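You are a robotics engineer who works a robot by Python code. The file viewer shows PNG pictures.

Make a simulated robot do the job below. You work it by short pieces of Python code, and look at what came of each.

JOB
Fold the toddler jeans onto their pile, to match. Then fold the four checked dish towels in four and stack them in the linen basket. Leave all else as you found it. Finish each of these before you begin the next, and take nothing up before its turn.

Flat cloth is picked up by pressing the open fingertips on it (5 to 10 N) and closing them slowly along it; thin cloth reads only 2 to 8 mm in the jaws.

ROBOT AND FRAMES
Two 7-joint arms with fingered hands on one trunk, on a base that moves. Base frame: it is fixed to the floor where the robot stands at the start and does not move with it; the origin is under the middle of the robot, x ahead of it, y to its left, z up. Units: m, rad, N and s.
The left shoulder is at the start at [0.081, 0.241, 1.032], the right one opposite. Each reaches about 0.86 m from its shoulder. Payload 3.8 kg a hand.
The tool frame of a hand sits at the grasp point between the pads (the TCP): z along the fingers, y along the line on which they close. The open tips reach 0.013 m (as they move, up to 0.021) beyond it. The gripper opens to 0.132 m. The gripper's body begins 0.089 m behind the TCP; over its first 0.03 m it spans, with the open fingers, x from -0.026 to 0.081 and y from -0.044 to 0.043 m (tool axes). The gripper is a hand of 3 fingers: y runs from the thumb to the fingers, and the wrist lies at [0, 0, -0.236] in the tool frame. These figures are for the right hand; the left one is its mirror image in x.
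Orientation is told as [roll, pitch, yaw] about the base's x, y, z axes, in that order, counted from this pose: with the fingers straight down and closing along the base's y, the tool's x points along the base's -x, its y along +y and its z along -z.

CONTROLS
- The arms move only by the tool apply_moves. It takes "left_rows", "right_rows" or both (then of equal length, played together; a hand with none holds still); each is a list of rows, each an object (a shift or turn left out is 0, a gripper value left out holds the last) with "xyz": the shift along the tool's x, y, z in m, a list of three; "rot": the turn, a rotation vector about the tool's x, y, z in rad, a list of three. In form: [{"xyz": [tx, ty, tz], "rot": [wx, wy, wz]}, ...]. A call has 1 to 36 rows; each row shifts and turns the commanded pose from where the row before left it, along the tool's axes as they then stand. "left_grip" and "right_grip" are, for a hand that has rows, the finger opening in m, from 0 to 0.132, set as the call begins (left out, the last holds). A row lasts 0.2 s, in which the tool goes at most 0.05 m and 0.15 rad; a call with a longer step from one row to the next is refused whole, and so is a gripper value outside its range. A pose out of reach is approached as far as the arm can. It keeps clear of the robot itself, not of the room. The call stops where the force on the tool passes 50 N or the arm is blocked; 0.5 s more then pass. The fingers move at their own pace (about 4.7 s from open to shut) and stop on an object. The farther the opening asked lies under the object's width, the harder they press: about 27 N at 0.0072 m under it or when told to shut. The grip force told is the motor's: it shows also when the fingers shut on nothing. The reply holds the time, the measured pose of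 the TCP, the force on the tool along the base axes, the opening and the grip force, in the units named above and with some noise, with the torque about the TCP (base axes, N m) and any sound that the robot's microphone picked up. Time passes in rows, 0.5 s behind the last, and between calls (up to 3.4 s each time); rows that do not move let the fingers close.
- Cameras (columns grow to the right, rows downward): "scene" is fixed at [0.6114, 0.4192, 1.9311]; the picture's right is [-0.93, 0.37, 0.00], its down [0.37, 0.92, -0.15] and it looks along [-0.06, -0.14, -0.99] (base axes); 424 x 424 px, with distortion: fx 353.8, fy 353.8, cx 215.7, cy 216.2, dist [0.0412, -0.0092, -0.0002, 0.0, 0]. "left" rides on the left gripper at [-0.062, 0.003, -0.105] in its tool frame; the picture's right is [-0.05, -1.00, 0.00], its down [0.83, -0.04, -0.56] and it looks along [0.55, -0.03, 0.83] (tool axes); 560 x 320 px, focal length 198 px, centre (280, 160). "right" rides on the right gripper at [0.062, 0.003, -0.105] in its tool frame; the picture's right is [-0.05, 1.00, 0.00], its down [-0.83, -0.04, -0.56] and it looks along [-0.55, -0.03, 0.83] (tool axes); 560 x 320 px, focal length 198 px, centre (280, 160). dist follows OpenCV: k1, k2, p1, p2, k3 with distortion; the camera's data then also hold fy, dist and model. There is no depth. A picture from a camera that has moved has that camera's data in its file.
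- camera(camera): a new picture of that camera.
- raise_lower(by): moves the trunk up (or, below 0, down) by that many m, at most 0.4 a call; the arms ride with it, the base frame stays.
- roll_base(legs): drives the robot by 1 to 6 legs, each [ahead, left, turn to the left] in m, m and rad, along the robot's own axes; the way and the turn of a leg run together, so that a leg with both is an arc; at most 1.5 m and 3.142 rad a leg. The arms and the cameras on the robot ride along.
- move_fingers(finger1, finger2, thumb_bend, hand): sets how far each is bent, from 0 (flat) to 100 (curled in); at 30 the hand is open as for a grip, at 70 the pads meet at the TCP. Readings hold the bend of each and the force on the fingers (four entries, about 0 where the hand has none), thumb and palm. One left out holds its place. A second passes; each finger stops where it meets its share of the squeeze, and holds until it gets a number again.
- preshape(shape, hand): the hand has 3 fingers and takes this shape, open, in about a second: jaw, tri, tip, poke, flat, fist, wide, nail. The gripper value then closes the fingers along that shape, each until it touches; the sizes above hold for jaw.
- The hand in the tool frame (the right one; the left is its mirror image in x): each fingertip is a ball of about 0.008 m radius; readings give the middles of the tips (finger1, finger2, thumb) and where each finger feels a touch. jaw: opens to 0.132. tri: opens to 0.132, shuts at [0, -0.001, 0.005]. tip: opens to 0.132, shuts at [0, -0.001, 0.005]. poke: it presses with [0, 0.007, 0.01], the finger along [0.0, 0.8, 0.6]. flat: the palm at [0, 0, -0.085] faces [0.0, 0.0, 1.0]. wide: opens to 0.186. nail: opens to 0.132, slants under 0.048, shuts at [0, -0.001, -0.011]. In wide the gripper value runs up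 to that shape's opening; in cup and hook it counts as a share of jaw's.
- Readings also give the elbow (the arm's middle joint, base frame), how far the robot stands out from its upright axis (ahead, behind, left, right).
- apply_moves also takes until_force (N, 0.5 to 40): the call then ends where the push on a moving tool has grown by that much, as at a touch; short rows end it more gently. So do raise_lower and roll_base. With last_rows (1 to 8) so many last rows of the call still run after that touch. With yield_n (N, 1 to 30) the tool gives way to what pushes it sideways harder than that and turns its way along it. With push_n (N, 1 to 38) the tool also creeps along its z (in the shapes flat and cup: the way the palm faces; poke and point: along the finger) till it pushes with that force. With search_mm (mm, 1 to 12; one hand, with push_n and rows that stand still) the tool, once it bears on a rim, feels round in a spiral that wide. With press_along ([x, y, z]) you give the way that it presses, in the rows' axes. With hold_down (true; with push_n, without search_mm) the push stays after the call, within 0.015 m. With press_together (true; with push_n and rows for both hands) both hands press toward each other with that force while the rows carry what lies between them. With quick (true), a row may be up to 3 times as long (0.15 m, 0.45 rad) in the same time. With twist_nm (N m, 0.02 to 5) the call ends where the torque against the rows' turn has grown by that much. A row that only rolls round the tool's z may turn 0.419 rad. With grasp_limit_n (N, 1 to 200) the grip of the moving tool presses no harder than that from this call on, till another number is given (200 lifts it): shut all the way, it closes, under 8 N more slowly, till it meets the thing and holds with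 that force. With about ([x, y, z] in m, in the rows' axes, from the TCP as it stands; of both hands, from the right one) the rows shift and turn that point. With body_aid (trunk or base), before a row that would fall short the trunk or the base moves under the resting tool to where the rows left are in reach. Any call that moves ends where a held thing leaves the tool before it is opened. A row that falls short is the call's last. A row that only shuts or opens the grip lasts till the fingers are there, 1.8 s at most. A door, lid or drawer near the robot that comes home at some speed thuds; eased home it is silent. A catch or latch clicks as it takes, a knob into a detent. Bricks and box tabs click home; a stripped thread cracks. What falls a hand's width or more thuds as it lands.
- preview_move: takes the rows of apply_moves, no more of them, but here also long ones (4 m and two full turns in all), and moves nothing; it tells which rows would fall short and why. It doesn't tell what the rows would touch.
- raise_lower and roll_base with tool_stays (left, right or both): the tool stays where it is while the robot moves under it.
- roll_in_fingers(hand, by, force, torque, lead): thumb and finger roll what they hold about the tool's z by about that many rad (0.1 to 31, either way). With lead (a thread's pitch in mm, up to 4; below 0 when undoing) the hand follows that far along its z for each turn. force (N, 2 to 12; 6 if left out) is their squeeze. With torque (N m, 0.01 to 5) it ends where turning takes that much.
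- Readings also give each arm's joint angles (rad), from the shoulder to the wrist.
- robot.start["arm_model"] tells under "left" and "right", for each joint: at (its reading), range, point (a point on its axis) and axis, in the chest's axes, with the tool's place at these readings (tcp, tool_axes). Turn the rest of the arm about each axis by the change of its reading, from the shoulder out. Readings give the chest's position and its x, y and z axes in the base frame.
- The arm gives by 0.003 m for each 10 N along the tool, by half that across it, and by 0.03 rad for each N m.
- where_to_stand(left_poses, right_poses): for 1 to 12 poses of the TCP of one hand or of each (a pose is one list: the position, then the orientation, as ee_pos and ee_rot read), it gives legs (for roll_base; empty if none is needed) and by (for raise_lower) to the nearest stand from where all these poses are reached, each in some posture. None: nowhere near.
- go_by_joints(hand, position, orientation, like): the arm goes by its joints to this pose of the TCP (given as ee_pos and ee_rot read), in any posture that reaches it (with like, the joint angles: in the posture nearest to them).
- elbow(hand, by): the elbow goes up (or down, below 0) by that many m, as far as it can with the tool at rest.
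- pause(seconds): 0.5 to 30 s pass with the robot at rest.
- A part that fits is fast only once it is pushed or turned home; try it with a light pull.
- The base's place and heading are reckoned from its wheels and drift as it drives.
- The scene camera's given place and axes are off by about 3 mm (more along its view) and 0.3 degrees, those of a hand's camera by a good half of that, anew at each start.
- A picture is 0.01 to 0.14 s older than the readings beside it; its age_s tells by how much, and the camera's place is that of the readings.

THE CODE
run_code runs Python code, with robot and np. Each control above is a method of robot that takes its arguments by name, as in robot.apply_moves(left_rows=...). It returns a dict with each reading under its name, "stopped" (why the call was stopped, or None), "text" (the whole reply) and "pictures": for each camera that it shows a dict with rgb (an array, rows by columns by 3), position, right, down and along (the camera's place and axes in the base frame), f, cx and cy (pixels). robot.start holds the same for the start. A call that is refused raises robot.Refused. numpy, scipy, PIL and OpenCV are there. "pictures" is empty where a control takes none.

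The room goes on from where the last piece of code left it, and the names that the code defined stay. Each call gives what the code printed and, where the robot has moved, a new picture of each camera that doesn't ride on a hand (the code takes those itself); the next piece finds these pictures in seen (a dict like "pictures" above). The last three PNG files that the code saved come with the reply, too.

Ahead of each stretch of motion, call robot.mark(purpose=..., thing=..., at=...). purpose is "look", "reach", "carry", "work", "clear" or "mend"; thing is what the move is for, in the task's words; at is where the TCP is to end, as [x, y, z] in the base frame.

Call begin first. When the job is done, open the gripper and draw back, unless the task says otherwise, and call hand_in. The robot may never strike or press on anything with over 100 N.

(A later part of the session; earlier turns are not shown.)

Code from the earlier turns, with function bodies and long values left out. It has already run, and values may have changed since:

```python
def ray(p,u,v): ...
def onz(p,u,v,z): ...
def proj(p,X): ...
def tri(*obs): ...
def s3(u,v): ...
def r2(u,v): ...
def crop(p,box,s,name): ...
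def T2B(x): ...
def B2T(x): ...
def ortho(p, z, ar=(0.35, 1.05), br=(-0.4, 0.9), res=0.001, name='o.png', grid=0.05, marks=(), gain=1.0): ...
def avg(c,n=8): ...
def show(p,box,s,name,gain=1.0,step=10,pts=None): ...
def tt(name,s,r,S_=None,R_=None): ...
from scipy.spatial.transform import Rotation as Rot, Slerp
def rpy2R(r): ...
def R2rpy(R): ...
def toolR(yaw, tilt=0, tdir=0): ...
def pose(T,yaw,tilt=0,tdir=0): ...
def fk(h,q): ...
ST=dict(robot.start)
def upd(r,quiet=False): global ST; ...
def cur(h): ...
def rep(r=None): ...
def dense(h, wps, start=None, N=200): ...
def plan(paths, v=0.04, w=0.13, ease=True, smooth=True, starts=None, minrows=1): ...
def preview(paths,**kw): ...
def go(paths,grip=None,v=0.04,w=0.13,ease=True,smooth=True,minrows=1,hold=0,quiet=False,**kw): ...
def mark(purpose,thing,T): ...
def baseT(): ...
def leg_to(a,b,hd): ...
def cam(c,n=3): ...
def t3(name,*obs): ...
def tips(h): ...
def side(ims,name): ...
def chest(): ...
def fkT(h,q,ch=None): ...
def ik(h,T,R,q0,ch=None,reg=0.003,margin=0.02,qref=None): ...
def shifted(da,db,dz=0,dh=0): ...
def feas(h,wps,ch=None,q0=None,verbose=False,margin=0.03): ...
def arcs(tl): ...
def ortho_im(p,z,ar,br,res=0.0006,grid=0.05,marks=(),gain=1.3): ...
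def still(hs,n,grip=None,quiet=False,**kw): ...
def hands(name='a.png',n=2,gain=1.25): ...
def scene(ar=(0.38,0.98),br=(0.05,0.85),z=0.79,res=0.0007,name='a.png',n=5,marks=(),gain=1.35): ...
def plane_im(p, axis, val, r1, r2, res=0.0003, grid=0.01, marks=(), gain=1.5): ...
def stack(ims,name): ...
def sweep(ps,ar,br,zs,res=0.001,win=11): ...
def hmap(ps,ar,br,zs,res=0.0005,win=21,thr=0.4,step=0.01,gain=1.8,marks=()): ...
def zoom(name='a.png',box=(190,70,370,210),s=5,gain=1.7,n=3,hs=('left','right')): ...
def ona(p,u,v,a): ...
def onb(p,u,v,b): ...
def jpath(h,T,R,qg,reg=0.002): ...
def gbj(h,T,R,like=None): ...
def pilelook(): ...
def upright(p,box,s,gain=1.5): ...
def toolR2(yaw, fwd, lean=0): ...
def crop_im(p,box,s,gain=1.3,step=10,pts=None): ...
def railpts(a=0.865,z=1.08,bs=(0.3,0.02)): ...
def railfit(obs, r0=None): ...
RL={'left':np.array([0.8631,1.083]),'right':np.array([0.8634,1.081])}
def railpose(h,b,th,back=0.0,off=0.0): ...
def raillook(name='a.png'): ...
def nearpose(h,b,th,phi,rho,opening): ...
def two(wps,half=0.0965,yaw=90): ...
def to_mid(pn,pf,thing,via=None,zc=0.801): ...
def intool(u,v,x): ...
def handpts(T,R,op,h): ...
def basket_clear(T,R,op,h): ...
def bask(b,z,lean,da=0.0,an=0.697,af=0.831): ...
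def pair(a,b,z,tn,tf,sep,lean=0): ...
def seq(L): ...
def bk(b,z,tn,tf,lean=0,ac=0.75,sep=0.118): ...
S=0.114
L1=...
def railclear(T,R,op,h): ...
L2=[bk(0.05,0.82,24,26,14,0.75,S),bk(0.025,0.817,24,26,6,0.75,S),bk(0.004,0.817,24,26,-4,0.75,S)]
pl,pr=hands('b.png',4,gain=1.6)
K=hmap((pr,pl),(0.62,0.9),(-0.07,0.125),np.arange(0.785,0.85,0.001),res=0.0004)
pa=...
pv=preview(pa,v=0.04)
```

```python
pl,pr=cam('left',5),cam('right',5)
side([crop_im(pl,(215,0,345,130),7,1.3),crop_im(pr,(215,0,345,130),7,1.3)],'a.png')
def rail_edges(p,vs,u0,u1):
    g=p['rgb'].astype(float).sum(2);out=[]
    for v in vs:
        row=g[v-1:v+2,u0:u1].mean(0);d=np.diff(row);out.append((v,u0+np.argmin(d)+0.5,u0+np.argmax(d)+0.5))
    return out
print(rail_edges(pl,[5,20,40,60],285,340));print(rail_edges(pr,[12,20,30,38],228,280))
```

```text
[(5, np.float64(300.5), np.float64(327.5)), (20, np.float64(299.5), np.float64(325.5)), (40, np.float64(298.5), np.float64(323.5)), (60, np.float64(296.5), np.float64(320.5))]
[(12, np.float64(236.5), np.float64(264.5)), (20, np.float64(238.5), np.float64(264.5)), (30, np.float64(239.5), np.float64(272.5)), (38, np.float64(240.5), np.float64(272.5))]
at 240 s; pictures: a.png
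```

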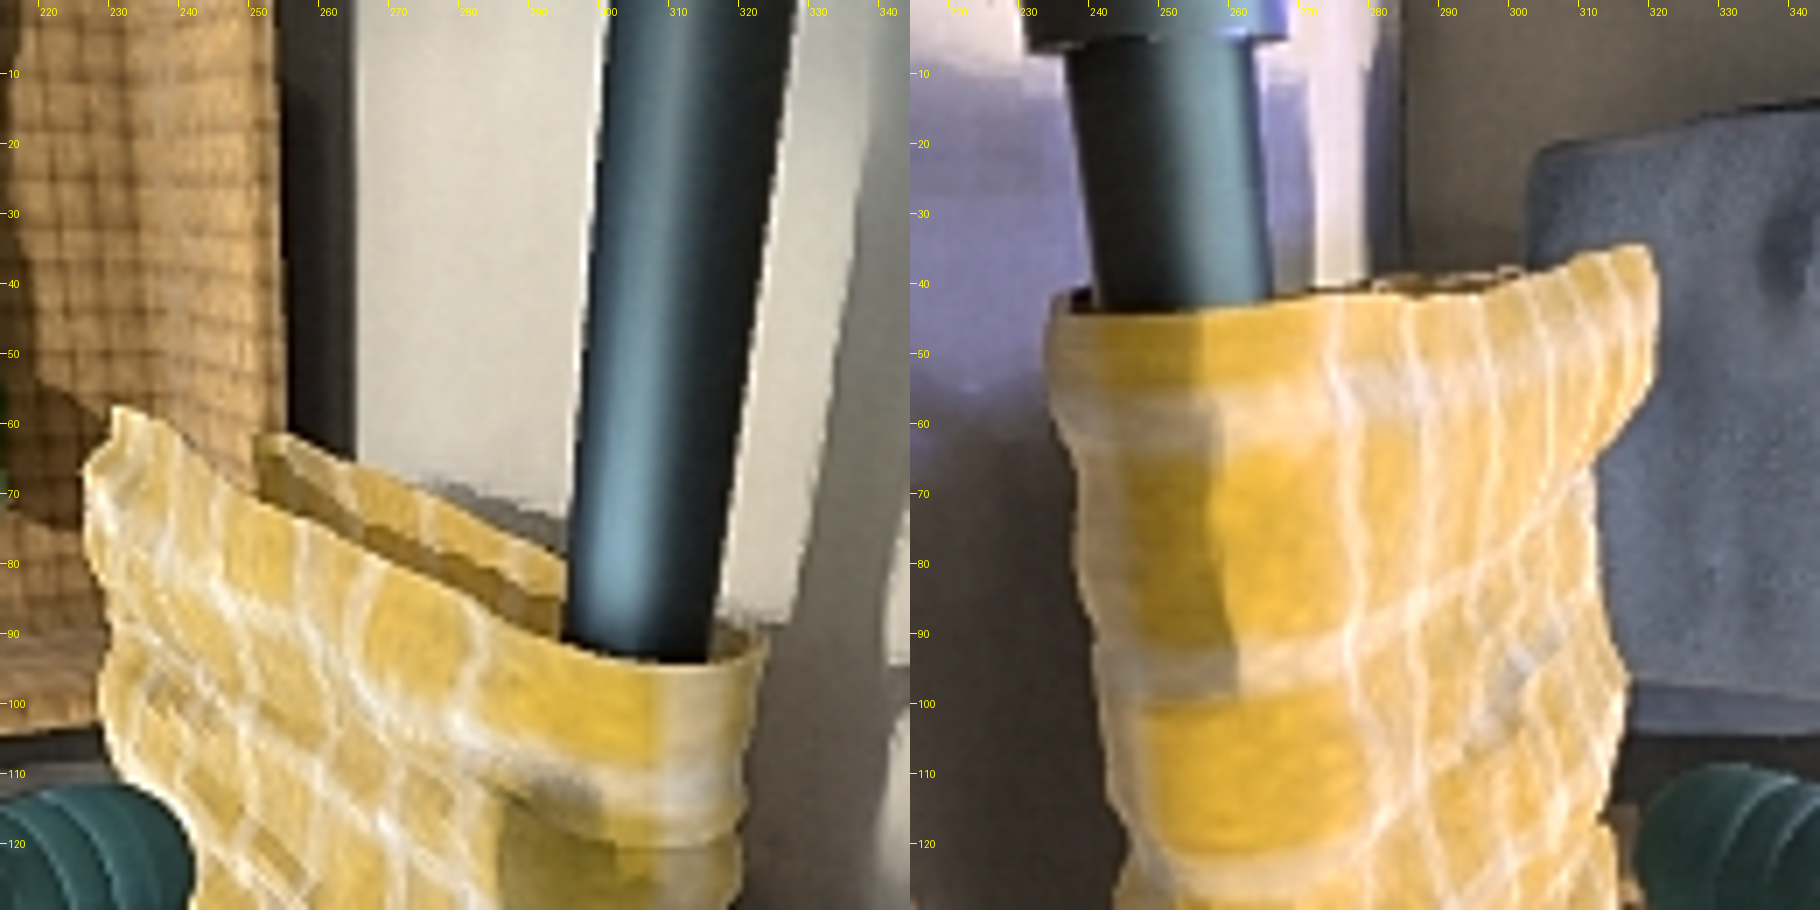

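```python
def sub_edges(p,vs,c,w):
    # dark rail between brighter sides; sub-pixel edges near guess c(v)+-w(v)
    g=p['rgb'].astype(float).sum(2);out=[]
    for v in vs:
        row=g[v-1:v+2].mean(0);d=np.abs(np.diff(row));e=[]
        for x in (c(v)-w(v),c(v)+w(v)):
            i0=int(round(x))-3;seg=d[i0:i0+6];k=np.argmax(seg);lo=max(k-1,0);s=seg[lo:k+2];e.append(i0+lo+(s*np.arange(len(s))).sum()/s.sum()+0.5)
        out.append((v,e[0],e[1]))
    return out
def railproj(p,h,b0,b1,r=0.01):
    P=np.array([proj(p,T2B([RL[h][0],b,RL[h][1]])) for b in np.linspace(b0,b1,30)]).reshape(-1,2)
    return P
EL=sub_edges(pl,[5,15,25,35,45,55,65],lambda v:314.5-0.1*v,lambda v:13.6-0.025*v)
ER=sub_edges(pr,[10,14,18,22,26,30,34],lambda v:249.5+0.1*v,lambda v:13.6-0.025*v)
OL=[(pl,u1,v,-1) for v,u1,u2 in EL]+[(pl,u2,v,1) for v,u1,u2 in EL]
OR=[(pr,u2,v,-1) for v,u1,u2 in ER]+[(pr,u1,v,1) for v,u1,u2 in ER]
print(np.round(EL,1),np.round(ER,1))
for O in (OL,OR):
    print(railfit(O,0.01));print(railfit([(p,u,v,-s) for p,u,v,s in O],0.01))
print('edges',B2T(onz(pl,308,94,1.096)),B2T(onz(pr,252,44,1.096)))
```

```text
[[  5.  300.8 327.5]
 [ 15.  300.6 326.5]
 [ 25.  299.4 325.3]
 [ 35.  298.6 323.6]
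 [ 45.  298.2 322.5]
 [ 55.  297.6 321.3]
 [ 65.  296.5 319.6]] [[ 10.  236.6 264.2]
 [ 14.  237.3 264.5]
 [ 18.  237.9 264.6]
 [ 22.  238.7 264.7]
 [ 26.  239.2 265.4]
 [ 30.  239.7 265.5]
 [ 34.  240.3 265.6]]
(array([0.8605, 1.0882, 0.01  ]), array([-0.0005, -0.    , -0.0002, -0.0002,  0.0002,  0.0005,  0.0003,
       -0.0005, -0.0002,  0.    , -0.0001,  0.0001,  0.0004,  0.0003]))
(array([0.6258, 1.3906, 0.01  ]), array([ 0.0005,  0.    ,  0.0002,  0.0002, -0.0002, -0.0005, -0.0003,
        0.0005,  0.0002, -0.    ,  0.0001, -0.0001, -0.0004, -0.0003]))
(array([0.8589, 1.0861, 0.01  ]), array([-0.0001, -0.0001,  0.0001,  0.0002, -0.0002, -0.    ,  0.0002,
        0.0002,  0.0001,  0.0001, -0.0001, -0.0001, -0.0001, -0.0001]))
(array([0.6922, 1.4181, 0.01  ]), array([ 0.0001,  0.0001, -0.0001, -0.0002,  0.0002,  0.    , -0.0002,
       -0.0002, -0.0001, -0.0001,  0.0001,  0.0001,  0.0001,  0.0001]))
edges [ 0.8588 -0.0048  1.096 ] [ 0.8557 -0.2608  1.096 ]
at 240 s; pictures: none, as the robot has not moved
```

```python
RL={'left':np.array([0.866,1.081]),'right':np.array([0.8615,1.081])};BB={'left':-0.038,'right':-0.228};THs={'left':31,'right':22}
pa={h:[railpose(h,BB[h],THs[h],0.045),railpose(h,BB[h],THs[h],0.012)] for h in BB}
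pv=preview({h:pa[h]+[railpose(h,BB[h],THs[h],0.0,0.011),railpose(h,BB[h],THs[h],0.0,-0.002)] for h in BB},v=0.02)
if 'every row' in pv['text']:
    mark('reach','yellow checked dish towel',pa['right'][-1][0])
    go(pa,v=0.02)
    ql,qr=raillook('a.png')
```

```text
8 rows: left hand would fall short: row 6 (row 6: the arm is stretched; short by 0.014 m and 0.0 rad; another posture of the arm reaches the last pose; with body_aid the robot looks for a place from which the rows are in reach)
left fingertips at the last pose, as now bent (base frame): [[0.801, 0.25, 1.064], [0.808, 0.228, 1.064], [0.855, 0.256, 1.098]]
right fingertips at the last pose, as now bent (base frame): [[0.864, 0.046, 1.069], [0.856, 0.069, 1.069], [0.915, 0.077, 1.093]]
at 240 s; pictures: scene
```

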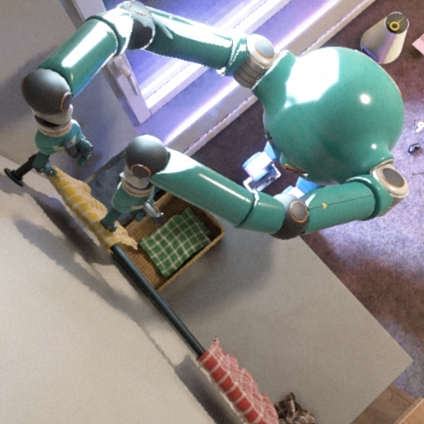

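```python
def leanR(R,deg):
    # turn about closing axis so that fingers point more toward -b (deg>0)
    c=[R@Rot.from_euler('y',s*abs(deg),degrees=True).as_matrix() for s in (1,-1)]
    c.sort(key=lambda M:B2T(M[:,2])[1]);return c[0] if deg>0 else c[1]
LN={'left':0,'right':0}
def rp(h,back,off=0.0):
    p,R=railpose(h,BB[h],THs[h],back,off);return (p,leanR(R,LN[h]))
for th,ln in ((31,8),(34,5),(34,8),(38,0),(28,12)):
    THs['left']=th;LN['left']=ln
    print(th,ln,robot.preview_move(**plan({h:[rp(h,0.045),rp(h,0.012),rp(h,0,0.011),rp(h,0,-0.002)] for h in BB},v=0.02))['text'].split('\n')[0][:150])
```

```text
31 8 every row is in reach
34 5 every row is in reach
34 8 every row is in reach
38 0 every row is in reach
28 12 every row is in reach
at 240 s; pictures: scene
```

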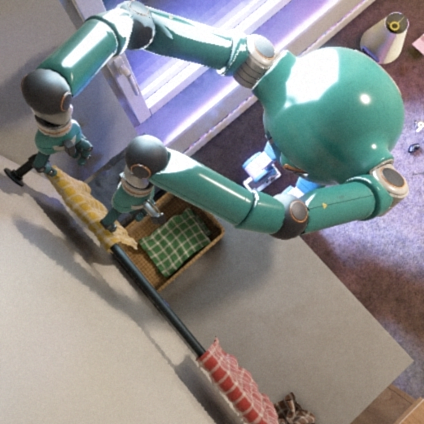

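```python
THs={'left':33,'right':22};LN={'left':7,'right':0}
pa={h:[rp(h,0.045),rp(h,0.012)] for h in BB}
mark('reach','yellow checked dish towel',pa['right'][-1][0])
go(pa,v=0.02)
ql,qr=raillook('a.png')
```

```text
t 241.9 stopped: None base [0.1496, 0.1419, 0.336]
  left [ 0.8567 -0.0378  1.096 ] z [ 0.54 -0.12 -0.83] y [-0.84  0.   -0.54] F [-0.1  0.3  0.1] gap 0.0455 gf 0.1 q [ 2.52  0.31 -1.19  0.72 -1.78  1.5   0.92] elb [0.56 0.21 1.18]
  right [ 0.8553 -0.2277  1.0969] z [ 0.38  0.   -0.93] y [-0.93 -0.   -0.38] F [-0.1  0.  -0.2] gap 0.0454 gf 0.0 q [ 2.46  1.24 -1.42  1.14  1.68 -1.63 -2.7 ] elb [ 0.52 -0.33  1.19]
at 242 s; pictures: scene, a.png
```

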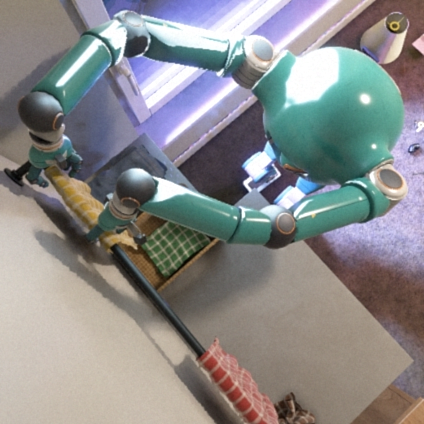

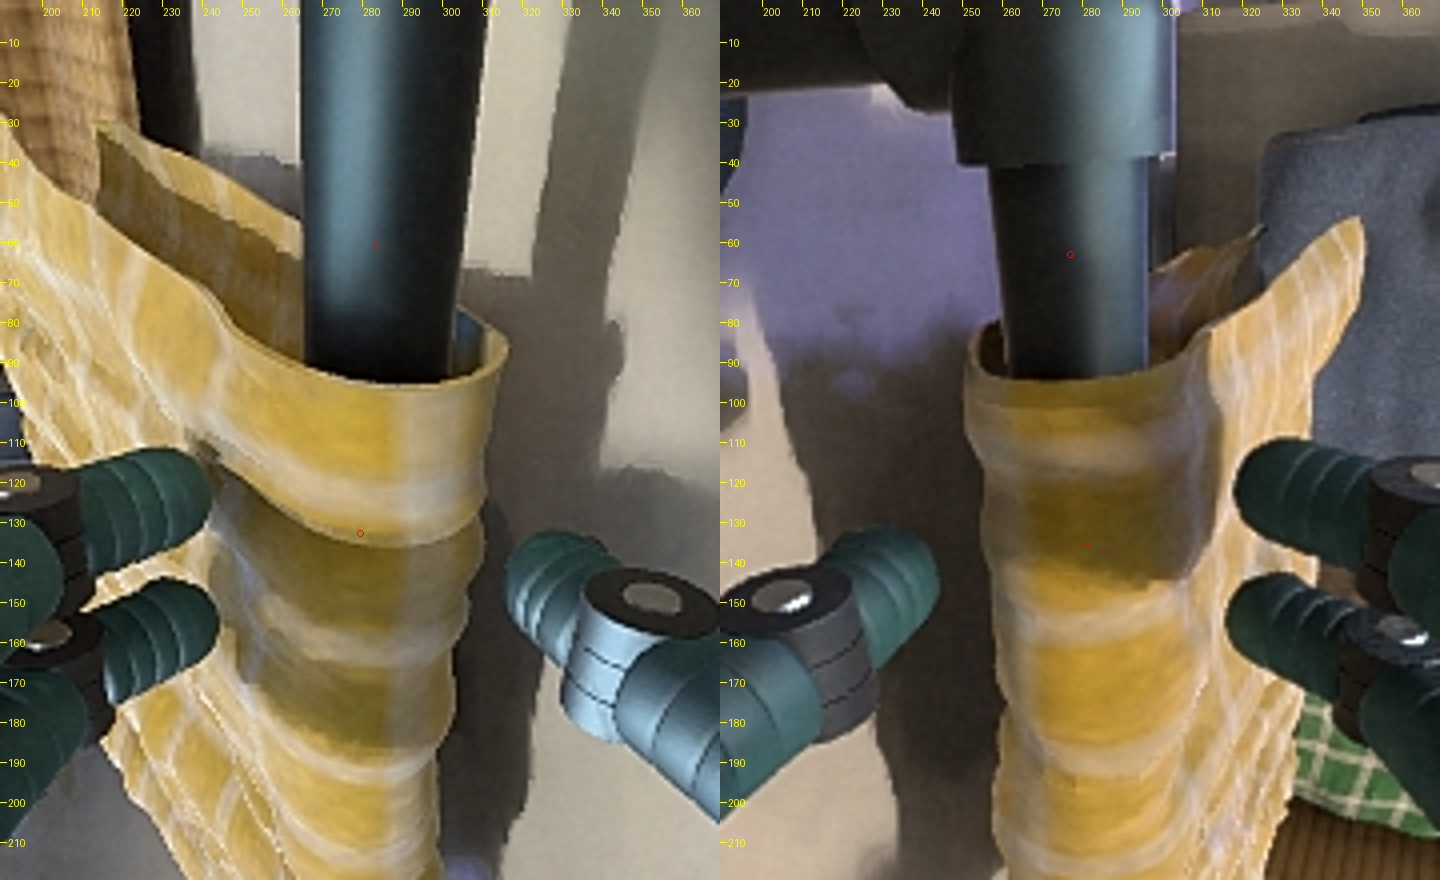

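```python
RL['left']=np.array([0.8668,1.0815])
def npz(h,dphi,rho,op=0.0455):
    p,R=nearpose(h,BB[h],THs[h],THs[h]+dphi,rho,op);return (p,leanR(R,LN[h]))
st={'left':63,'right':52}
pa={h:[npz(h,st[h]-3,0.027),npz(h,st[h],0.0205),npz(h,(st[h]+90)/2,0.0203),npz(h,90,0.0203)] for h in BB}
mark('work','yellow checked dish towel',pa['right'][-1][0])
go(pa,v=0.003,smooth=False)
ql,qr=raillook('a.png')
```

```text
t 244.7 stopped: None base [0.1496, 0.1419, 0.336]
  left [ 0.8723 -0.0386  1.0914] z [ 0.54 -0.12 -0.83] y [-0.84  0.   -0.54] F [-0.5  0.5  0.3] gap 0.0455 gf 0.1 q [ 2.52  0.25 -1.2   0.57 -1.78  1.47  0.84] elb [0.56 0.2  1.18]
  right [ 0.8683 -0.2281  1.0896] z [ 0.37 -0.   -0.93] y [-0.93  0.01 -0.37] F [-0.3 -0.1 -0.1] gap 0.0454 gf 0.1 q [ 2.44  1.2  -1.41  1.08  1.66 -1.62 -2.72] elb [ 0.52 -0.32  1.19]
at 245 s; pictures: scene, a.png
```

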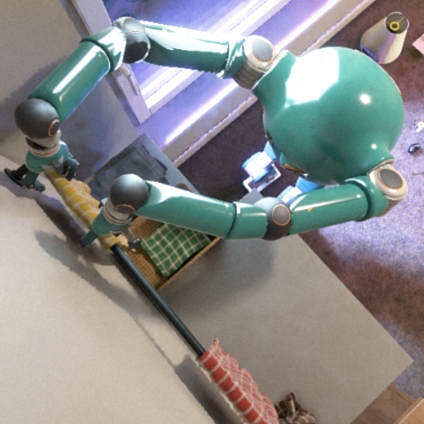

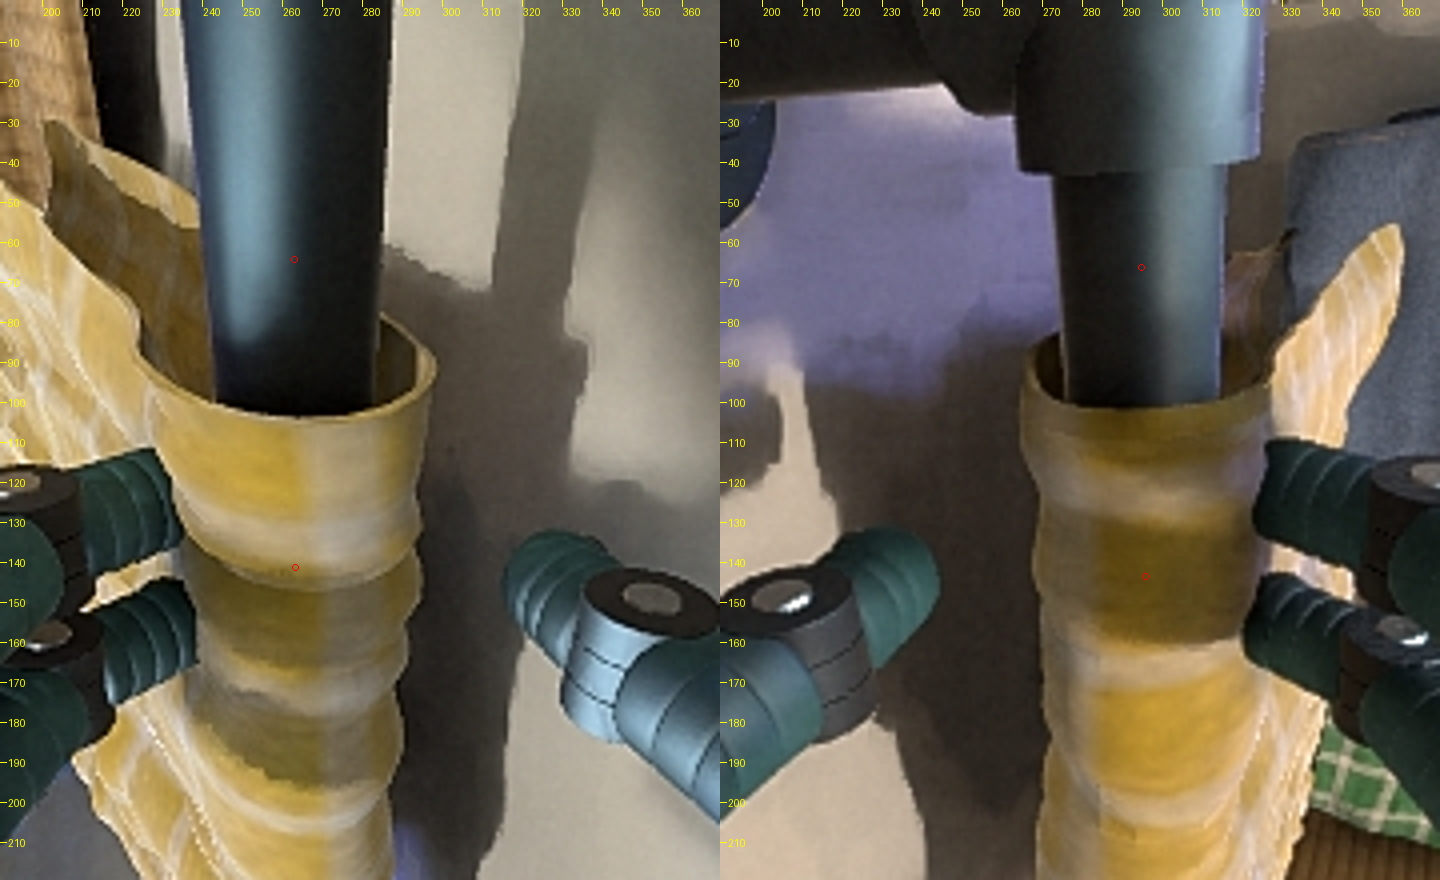

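```python
en={'left':118,'right':128}
pa={h:[npz(h,92,0.019),npz(h,(92+en[h])/2,0.019),npz(h,en[h],0.019)] for h in BB}
mark('work','yellow checked dish towel',pa['right'][-1][0])
go(pa,v=0.0025,smooth=False)
ql,qr=raillook('a.png')
```

```text
t 246.8 stopped: None base [0.1496, 0.1419, 0.336]
  left [ 0.8814 -0.0382  1.0864] z [ 0.54 -0.12 -0.83] y [-0.84  0.   -0.54] F [-0.5  0.2  0. ] gap 0.0455 gf 0.0 q [ 2.53  0.21 -1.2   0.48 -1.78  1.45  0.79] elb [0.55 0.19 1.18]
  right [ 0.8787 -0.2277  1.0805] z [ 0.37  0.   -0.93] y [-0.93 -0.   -0.37] F [-2.4 -0.  -2.6] gap 0.0458 gf 0.0 q [ 2.43  1.18 -1.44  1.03  1.68 -1.59 -2.75] elb [ 0.53 -0.31  1.18]
at 247 s; pictures: scene, a.png
```

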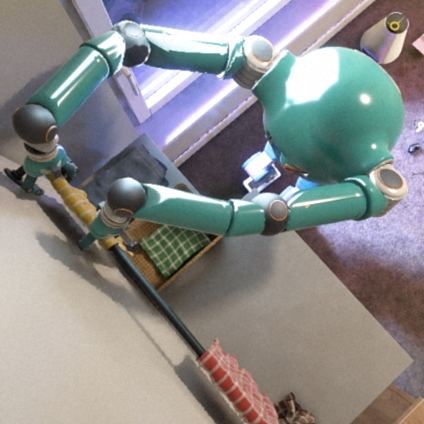

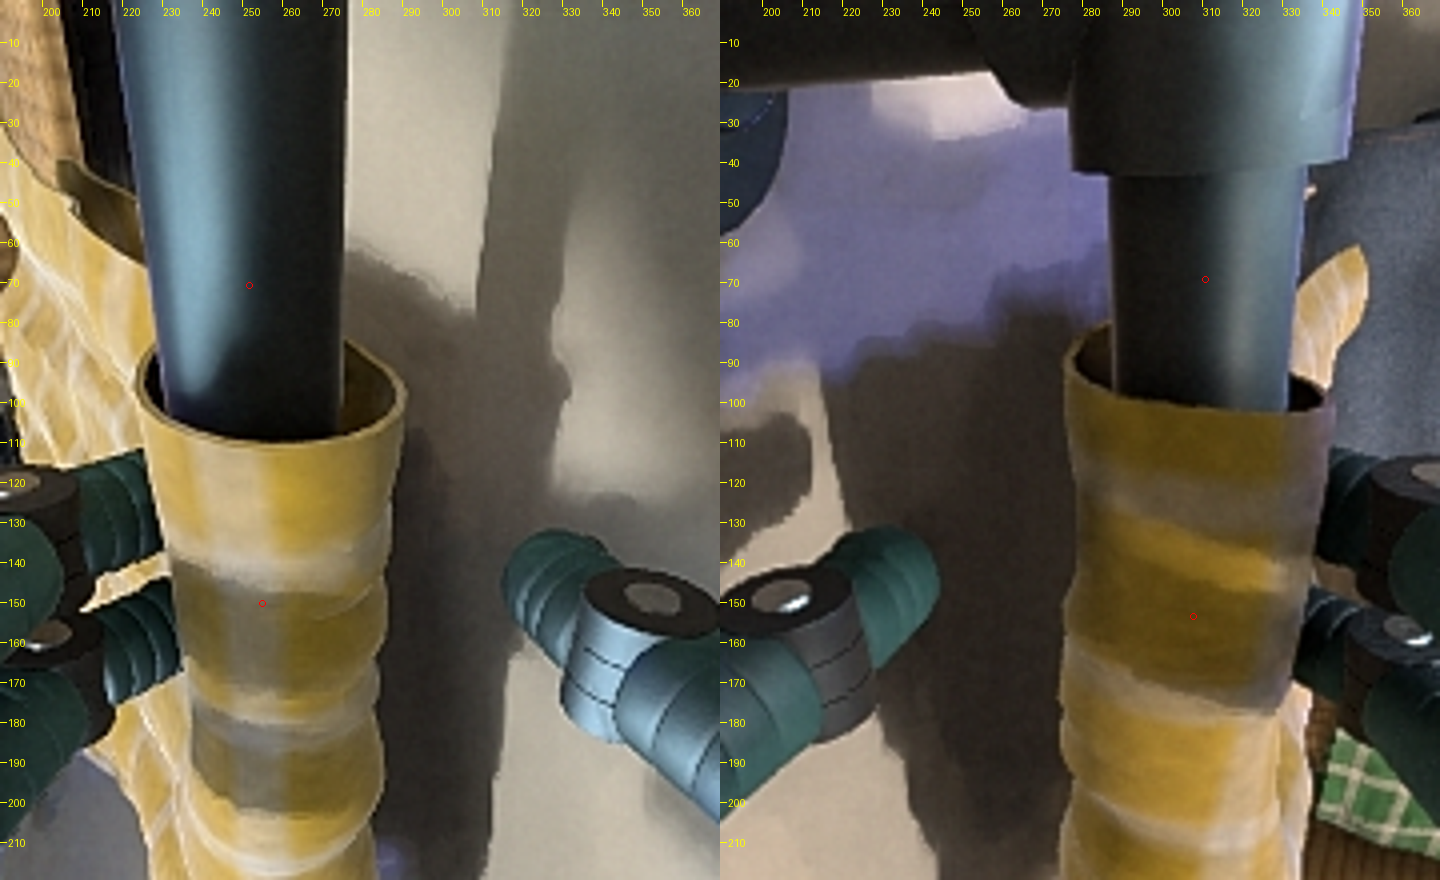

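```python
pa={'left':[npz('left',116,0.026),npz('left',104,0.028),npz('left',92,0.029)],'right':[npz('right',117,0.019),npz('right',106,0.019),npz('right',95,0.019)]}
mark('work','yellow checked dish towel',pa['right'][-1][0])
go(pa,v=0.003,smooth=False)
ql,qr=raillook('a.png')
```

```text
t 249.6 stopped: None base [0.1496, 0.1419, 0.336]
  left [ 0.8657 -0.0373  1.0858] z [ 0.54 -0.12 -0.83] y [-0.84 -0.01 -0.54] F [-0.1  0.4  0.2] gap 0.0455 gf 0.0 q [ 2.51  0.29 -1.2   0.68 -1.79  1.48  0.91] elb [0.56 0.21 1.18]
  right [ 0.8711 -0.2289  1.088 ] z [ 0.37 -0.   -0.93] y [-0.93  0.01 -0.37] F [-3.1 -0.1 -2.2] gap 0.0454 gf 0.0 q [ 2.44  1.2  -1.44  1.06  1.67 -1.61 -2.73] elb [ 0.52 -0.32  1.19]
at 250 s; pictures: scene, a.png
```

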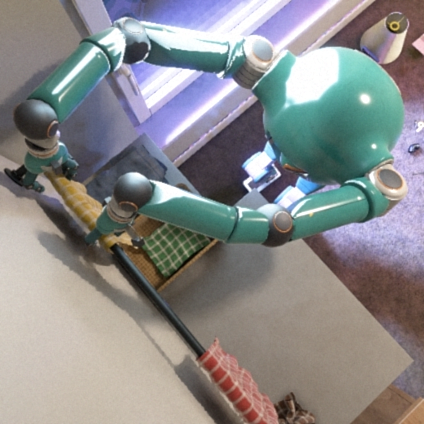

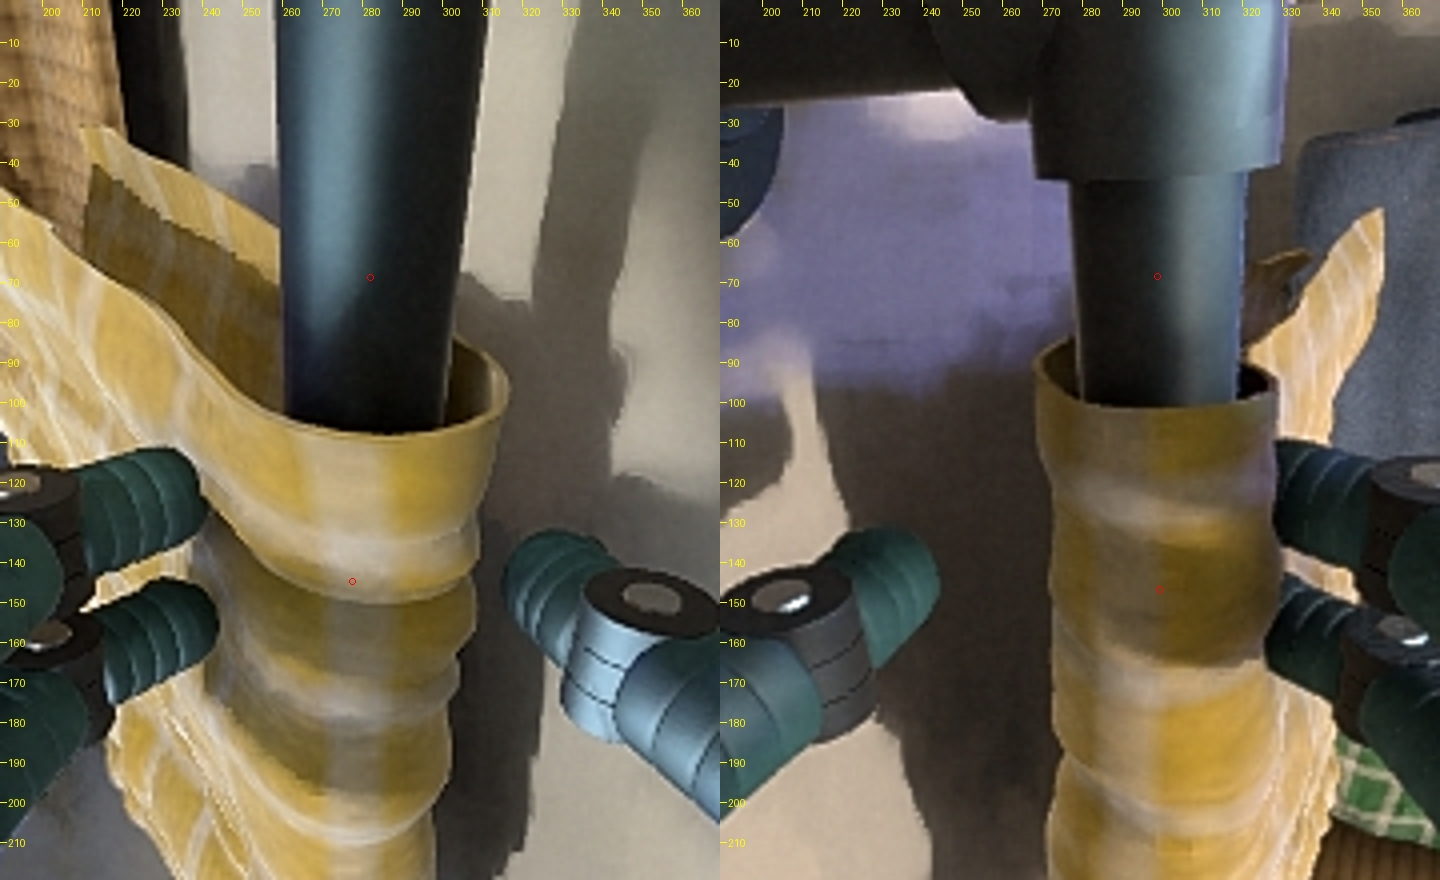

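```python
pa={'left':[npz('left',92,0.029),npz('left',92,0.029),rp('left',0,-0.001)],'right':[npz('right',110,0.0193),npz('right',108,0.027),rp('right',0,-0.001)]}
mark('reach','yellow checked dish towel',pa['right'][-1][0])
go(pa,v=0.003,smooth=False,ease=False)
ql,qr=raillook('a.png')
```

```text
t 251.9 stopped: None base [0.1496, 0.1419, 0.336]
  left [ 0.8633 -0.0384  1.0845] z [ 0.54 -0.12 -0.83] y [-0.84  0.   -0.55] F [-0.2  0.7  0.1] gap 0.0455 gf 0.1 q [ 2.5   0.3  -1.21  0.71 -1.79  1.48  0.92] elb [0.56 0.21 1.18]
  right [ 0.859  -0.2275  1.0855] z [ 0.37  0.   -0.93] y [-0.93 -0.   -0.37] F [ 0.3 -0.2 -0.2] gap 0.045 gf 0.0 q [ 2.44  1.24 -1.42  1.15  1.68 -1.61 -2.69] elb [ 0.52 -0.33  1.19]
at 252 s; pictures: scene, a.png
```

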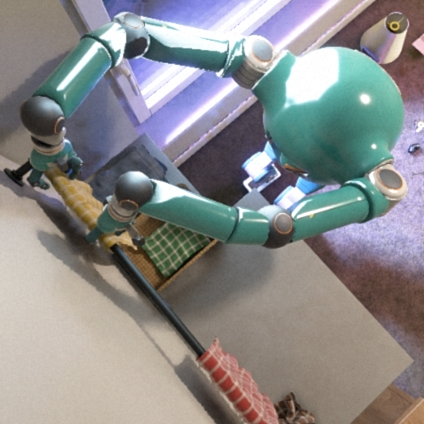

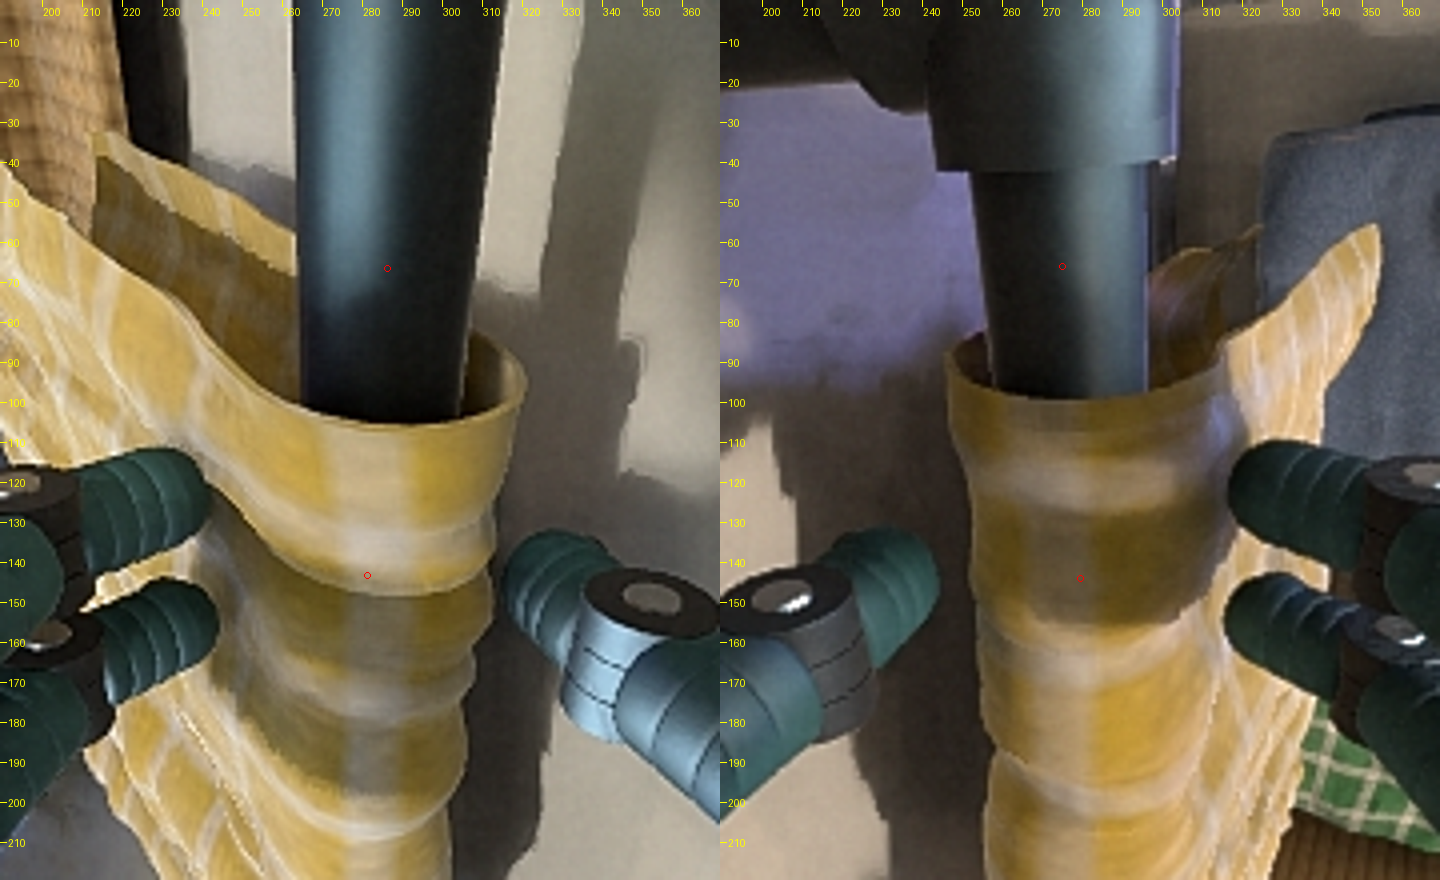

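```python
mark('work','yellow checked dish towel',rp('right',0.021)[0])
still(['left','right'],5,grip={'left':0.0,'right':0.0},grasp_limit_n=8)
go({h:[rp(h,0.012,-0.0005),rp(h,0.0175,0),rp(h,0.021,0)] for h in BB},v=0.0025,smooth=False,ease=False,grasp_limit_n=12,hold=2)
ql,qr=raillook('a.png')
```

```text
t 255.1 stopped: None base [0.1496, 0.1419, 0.336]
  left [ 0.8628 -0.0384  1.0845] z [ 0.54 -0.12 -0.83] y [-0.84  0.   -0.55] F [-1.2  0.4  0.3] gap 0.0142 gf 8.0 q [ 2.5   0.3  -1.21  0.71 -1.79  1.48  0.92] elb [0.56 0.21 1.18]
  right [ 0.8582 -0.2275  1.0856] z [ 0.37  0.   -0.93] y [-0.93 -0.   -0.37] F [-2.4 -0.3 -0.3] gap 0.0174 gf 7.8 q [ 2.44  1.24 -1.42  1.15  1.68 -1.61 -2.69] elb [ 0.52 -0.33  1.19]
t 257.7 stopped: None base [0.1496, 0.1419, 0.336]
  left [ 0.8515 -0.0379  1.1051] z [ 0.54 -0.13 -0.83] y [-0.84 -0.   -0.55] F [-3.2 -0.1  2.1] gap 0.0042 gf 12.0 q [ 2.53  0.32 -1.19  0.74 -1.78  1.51  0.94] elb [0.56 0.22 1.19]
  right [ 0.852  -0.2276  1.1055] z [ 0.37  0.   -0.93] y [-0.93 -0.   -0.37] F [ 0.2 -0.3 -0.1] gap 0.0061 gf 11.8 q [ 2.47  1.23 -1.41  1.12  1.68 -1.65 -2.7 ] elb [ 0.52 -0.33  1.19]
at 259 s; pictures: scene, a.png
```

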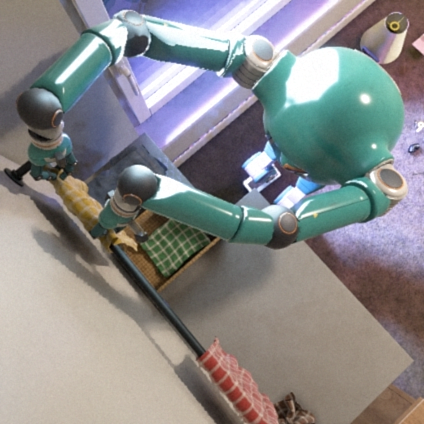

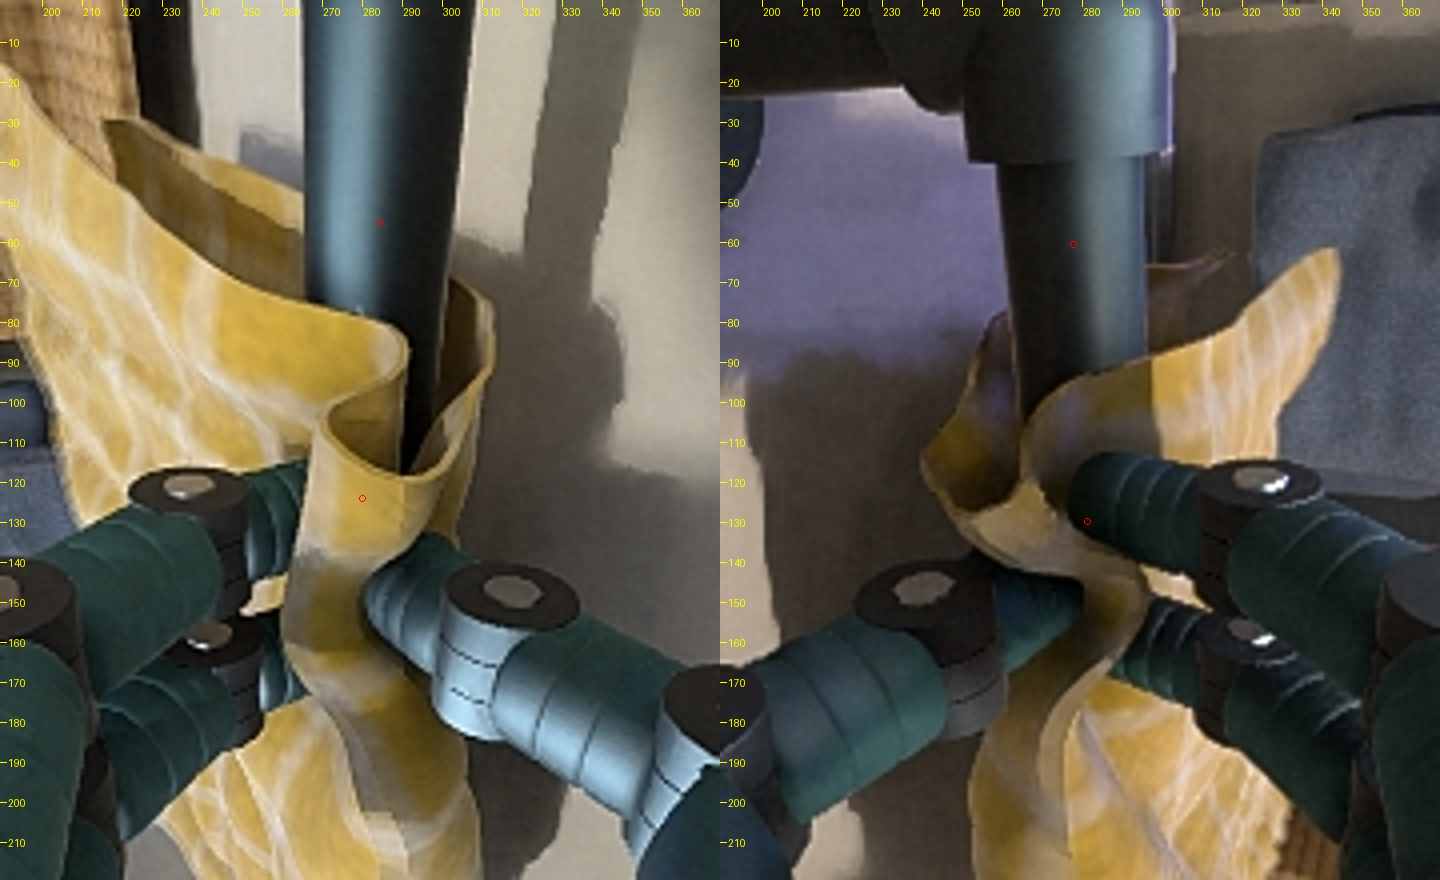

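```python
def twoL(wps,half=0.095):
    return {'left':[((a,b+half,z),leanR(toolR(90,tl),ln)) for a,b,z,tl,tr,ln in wps],'right':[((a,b-half,z),toolR(90,tr)) for a,b,z,tl,tr,ln in wps]}
W=[(0.835,-0.13,1.13,32,23,7),(0.75,-0.10,1.16,28,24,6),(0.67,-0.02,1.15,24,24,3),(0.68,0.07,1.12,22,22,0)]
pa=twoL(W)
print(feas('right',pa['right'],verbose=True)[0]);preview(pa,v=0.03)
a0,b0,h0=baseT()
qL=np.array([2.15,1.02,-1.22,1.68,-1.57,1.63,-0.42]);qR=np.array([2.48,0.49,-1.45,1.61,1.72,-1.5,0.07])
for bb in (0.18,0.22,0.25,0.28):
    ch=shifted(0.19-a0,bb-b0)
    B=seq(L1+L2+[bk(-0.009,0.817,24,26,-14,0.75,S)])
    e1,q1=feas('left',B['left'][:6],ch,qL);e2,_=feas('left',B['left'],ch,qL);e3,q3=feas('right',B['right'],ch,qR)
    out=[]
    for th in (30,45,60):
        out.append((feas('left',[((0.7,0.5,1.1),toolR(90,th)),railpose('left',0.545,th)],ch,[2.5,1.2,-1.2,1.2,-1.7,1.6,1.2])[0],feas('right',[((0.7,0.3,1.1),toolR(90,th)),railpose('right',0.355,th)],ch,[2.5,0.3,-1.4,1.0,1.7,-1.6,-1.5])[0]))
    print(bb,e1,q1.round(2),e2,e3,np.array(out).tolist())
```

```text
[ 0.835 -0.225  1.13 ] [ 2.51  1.26 -1.4   1.17  1.68 -1.69 -2.67] 0.0 [ 0.51 -0.33  1.2 ]
    [ 0.75  -0.195  1.16 ] [ 2.61  1.39 -1.35  1.51  1.76 -1.8  -2.42] 0.0 [ 0.47 -0.36  1.21]
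    [ 0.67  -0.115  1.15 ] [ 2.69  1.37 -1.31  1.83  1.88 -1.81 -2.05] 0.0 [ 0.46 -0.35  1.23]
    [ 0.68  -0.025  1.12 ] [ 2.67  1.13 -1.35  1.78  1.87 -1.73 -1.88] 0.0 [ 0.51 -0.29  1.24]
0.0
13 rows: every row is in reach
left fingertips at the last pose, as now bent (base frame): [[0.583, 0.391, 1.113], [0.593, 0.369, 1.114], [0.599, 0.383, 1.121]]
right fingertips at the last pose, as now bent (base frame): [[0.652, 0.189, 1.112], [0.644, 0.211, 1.112], [0.66, 0.204, 1.119]]
0.18 0.0 [ 2.21  0.12 -1.49  0.89 -1.94  1.58 -0.38] 0.0 0.0 [[0.0, 0.0264], [0.0, 0.0], [0.0, 0.0]]
0.22 0.0 [ 2.25 -0.09 -1.5   0.54 -1.91  1.54 -0.51] 0.0 0.0 [[0.0, 0.0073], [0.0, 0.0], [0.0, 0.0]]
0.25 0.0099 [ 2.28 -0.29 -1.54  0.19 -1.85  1.47 -0.66] 0.0127 0.0 [[0.0, 0.0], [0.0, 0.0], [0.0, 0.0]]
0.28 0.0279 [ 2.29 -0.32 -1.56  0.19 -1.82  1.44 -0.63] 0.0303 0.0 [[0.0, 0.0], [0.0, 0.0], [0.0, 0.0]]
at 259 s; pictures: scene
```

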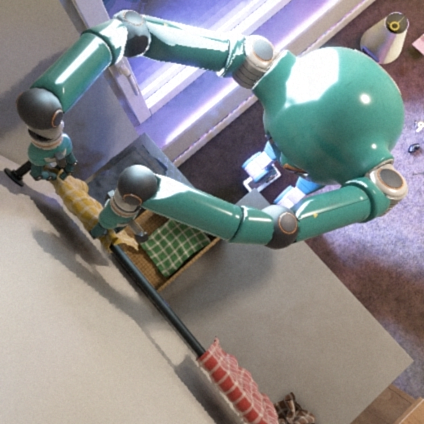

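```python
W=[(0.835,-0.128,1.13,32,23,7),(0.75,-0.085,1.16,28,23,6),(0.67,0.0,1.15,24,22,3),(0.68,0.13,1.115,21,21,0)]
pa=twoL(W,0.094)
mark('carry','yellow checked dish towel',(0.68,0.155,1.115))
go(pa,v=0.025)
upd(robot.roll_base(legs=[leg_to(0.188,0.205,0)]))
print(baseT())
pl,pr=hands('b.png',3)
```

```text
t 262.7 stopped: None base [0.1496, 0.1419, 0.334]
  left [0.6814 0.2244 1.1147] z [ 0.36  0.   -0.93] y [-0.93  0.   -0.36] F [0.2 0.2 0. ] gap 0.003 gf 11.9 q [ 2.53  1.19 -1.18  1.8  -1.32  1.83  1.21] elb [0.51 0.48 1.21]
  right [0.6817 0.0372 1.1134] z [ 0.36 -0.   -0.93] y [-0.93  0.   -0.36] F [ 0.1 -0.3 -0.5] gap 0.0061 gf 12.2 q [ 2.7   0.96 -1.39  1.68  1.87 -1.7  -1.81] elb [ 0.52 -0.24  1.26]
t 264.8 stopped: None base [0.113, 0.2588, 0.338]
  left [0.6817 0.3445 1.1147] z [ 0.36  0.   -0.93] y [-0.93  0.   -0.36] F [-0.2  0.6 -0.3] gap 0.003 gf 11.8 q [ 2.53  1.19 -1.18  1.8  -1.32  1.83  1.22] elb [0.51 0.6  1.21]
  right [0.6819 0.1566 1.1133] z [ 0.36 -0.01 -0.93] y [-0.93  0.   -0.36] F [-0.2  0.2 -0.4] gap 0.0061 gf 12.0 q [ 2.7   0.96 -1.39  1.68  1.88 -1.7  -1.81] elb [ 0.52 -0.12  1.25]
(np.float64(0.19110063741623495), np.float64(0.20791100591144446), np.float64(0.006387442121077391))
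at 265 s; pictures: scene, b.png
```

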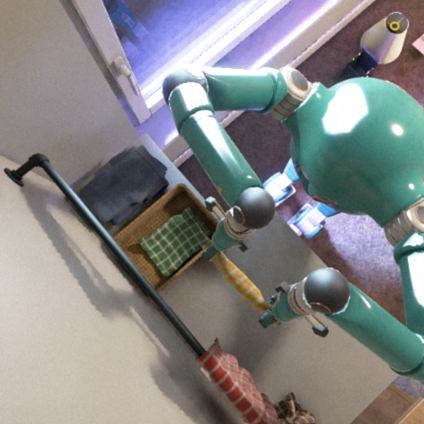

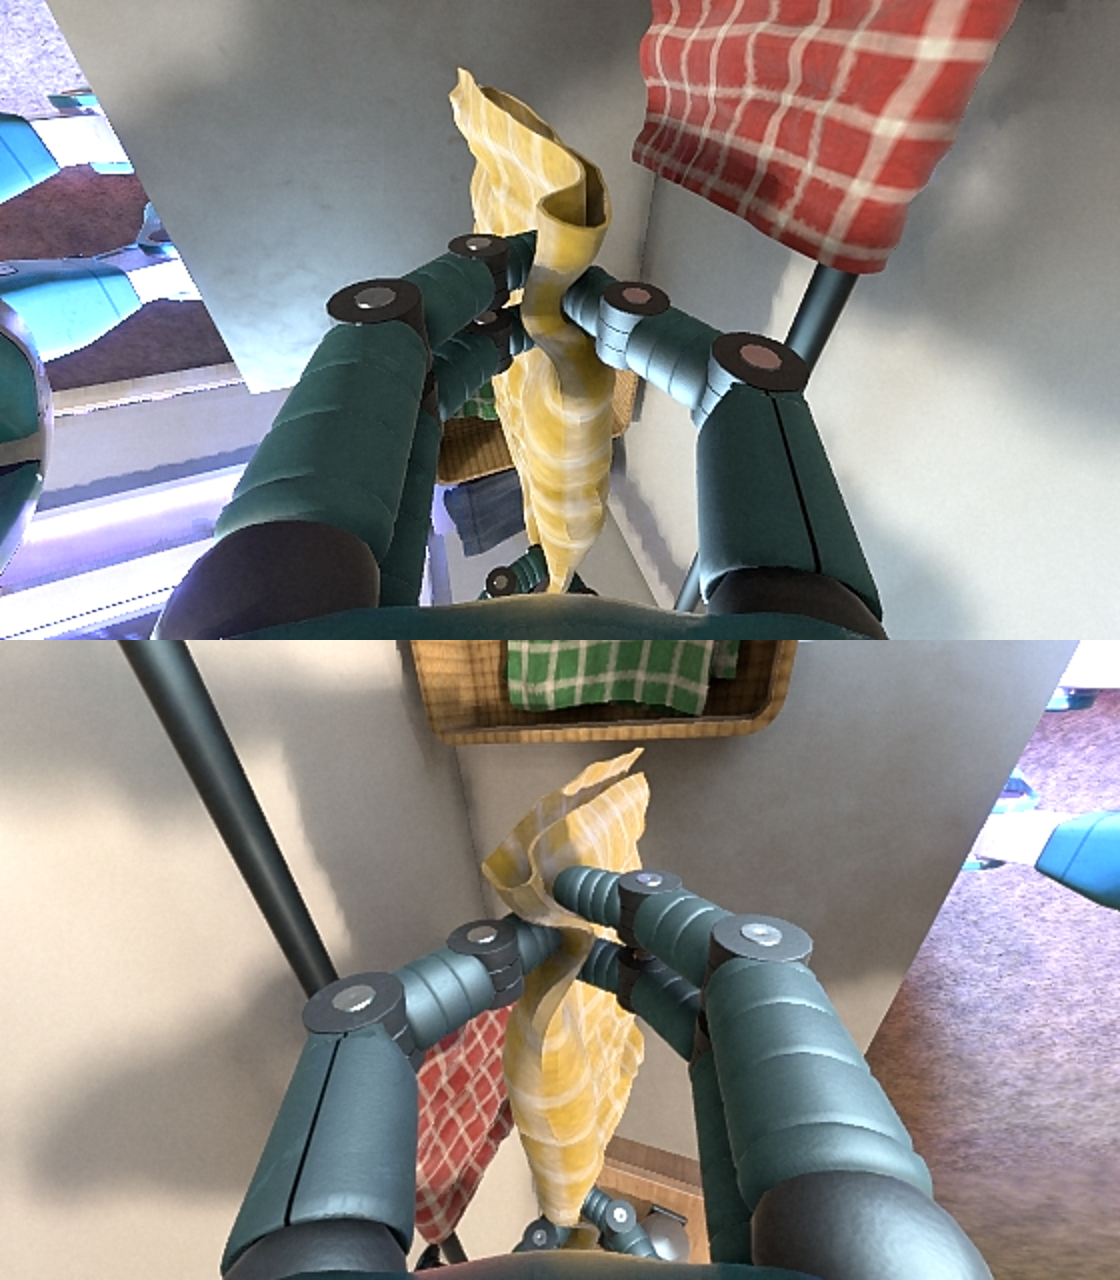

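```python
PB=(pl,pr)
bc=0.325
pa=two([(0.745,bc-0.01,1.02,20),(0.758,bc,.975,20),(0.742,bc,.948,20),(0.675,bc,.88,18),(0.612,bc,.822,15),(0.592,bc,.806,14)],0.095)
pv=preview(pa,v=0.022)
if 'every row' in pv['text']:
    mark('work','yellow checked dish towel',(0.592,bc-0.095,0.806))
    go(pa,v=0.022)
    hands('b.png')
    scene(ar=(0.5,0.88),br=(0.1,0.6),res=0.0006,name='a.png',gain=1.2)
ortho_im(PB[1],0.857,(0.55,0.95),(0.0,0.25),0.0004,grid=0.02,gain=1.3).save('c.png')
```

```text
21 rows: every row is in reach
left fingertips at the last pose, as now bent (base frame): [[0.416, 0.602, 0.801], [0.425, 0.58, 0.801], [0.431, 0.595, 0.806]]
right fingertips at the last pose, as now bent (base frame): [[0.485, 0.4, 0.801], [0.476, 0.422, 0.8], [0.493, 0.415, 0.806]]
t 269.9 stopped: None base [0.1129, 0.2591, 0.338]
  left [0.5917 0.42   0.8061] z [ 0.24  0.   -0.97] y [-0.97 -0.   -0.24] F [0.1 0.3 0.4] gap 0.003 gf 11.7 q [ 1.9   1.52 -1.4   2.5  -1.81  1.34  1.48] elb [0.46 0.7  1.1 ]
  right [0.5921 0.2302 0.8062] z [ 0.24 -0.   -0.97] y [-0.97  0.   -0.24] F [ 0.3 -0.1 -0.2] gap 0.0061 gf 11.5 q [ 2.3   0.65 -1.63  2.09  1.45 -1.32 -1.17] elb [ 0.6  -0.04  1.13]
at 270 s; pictures: scene, b.png, a.png, c.png
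```

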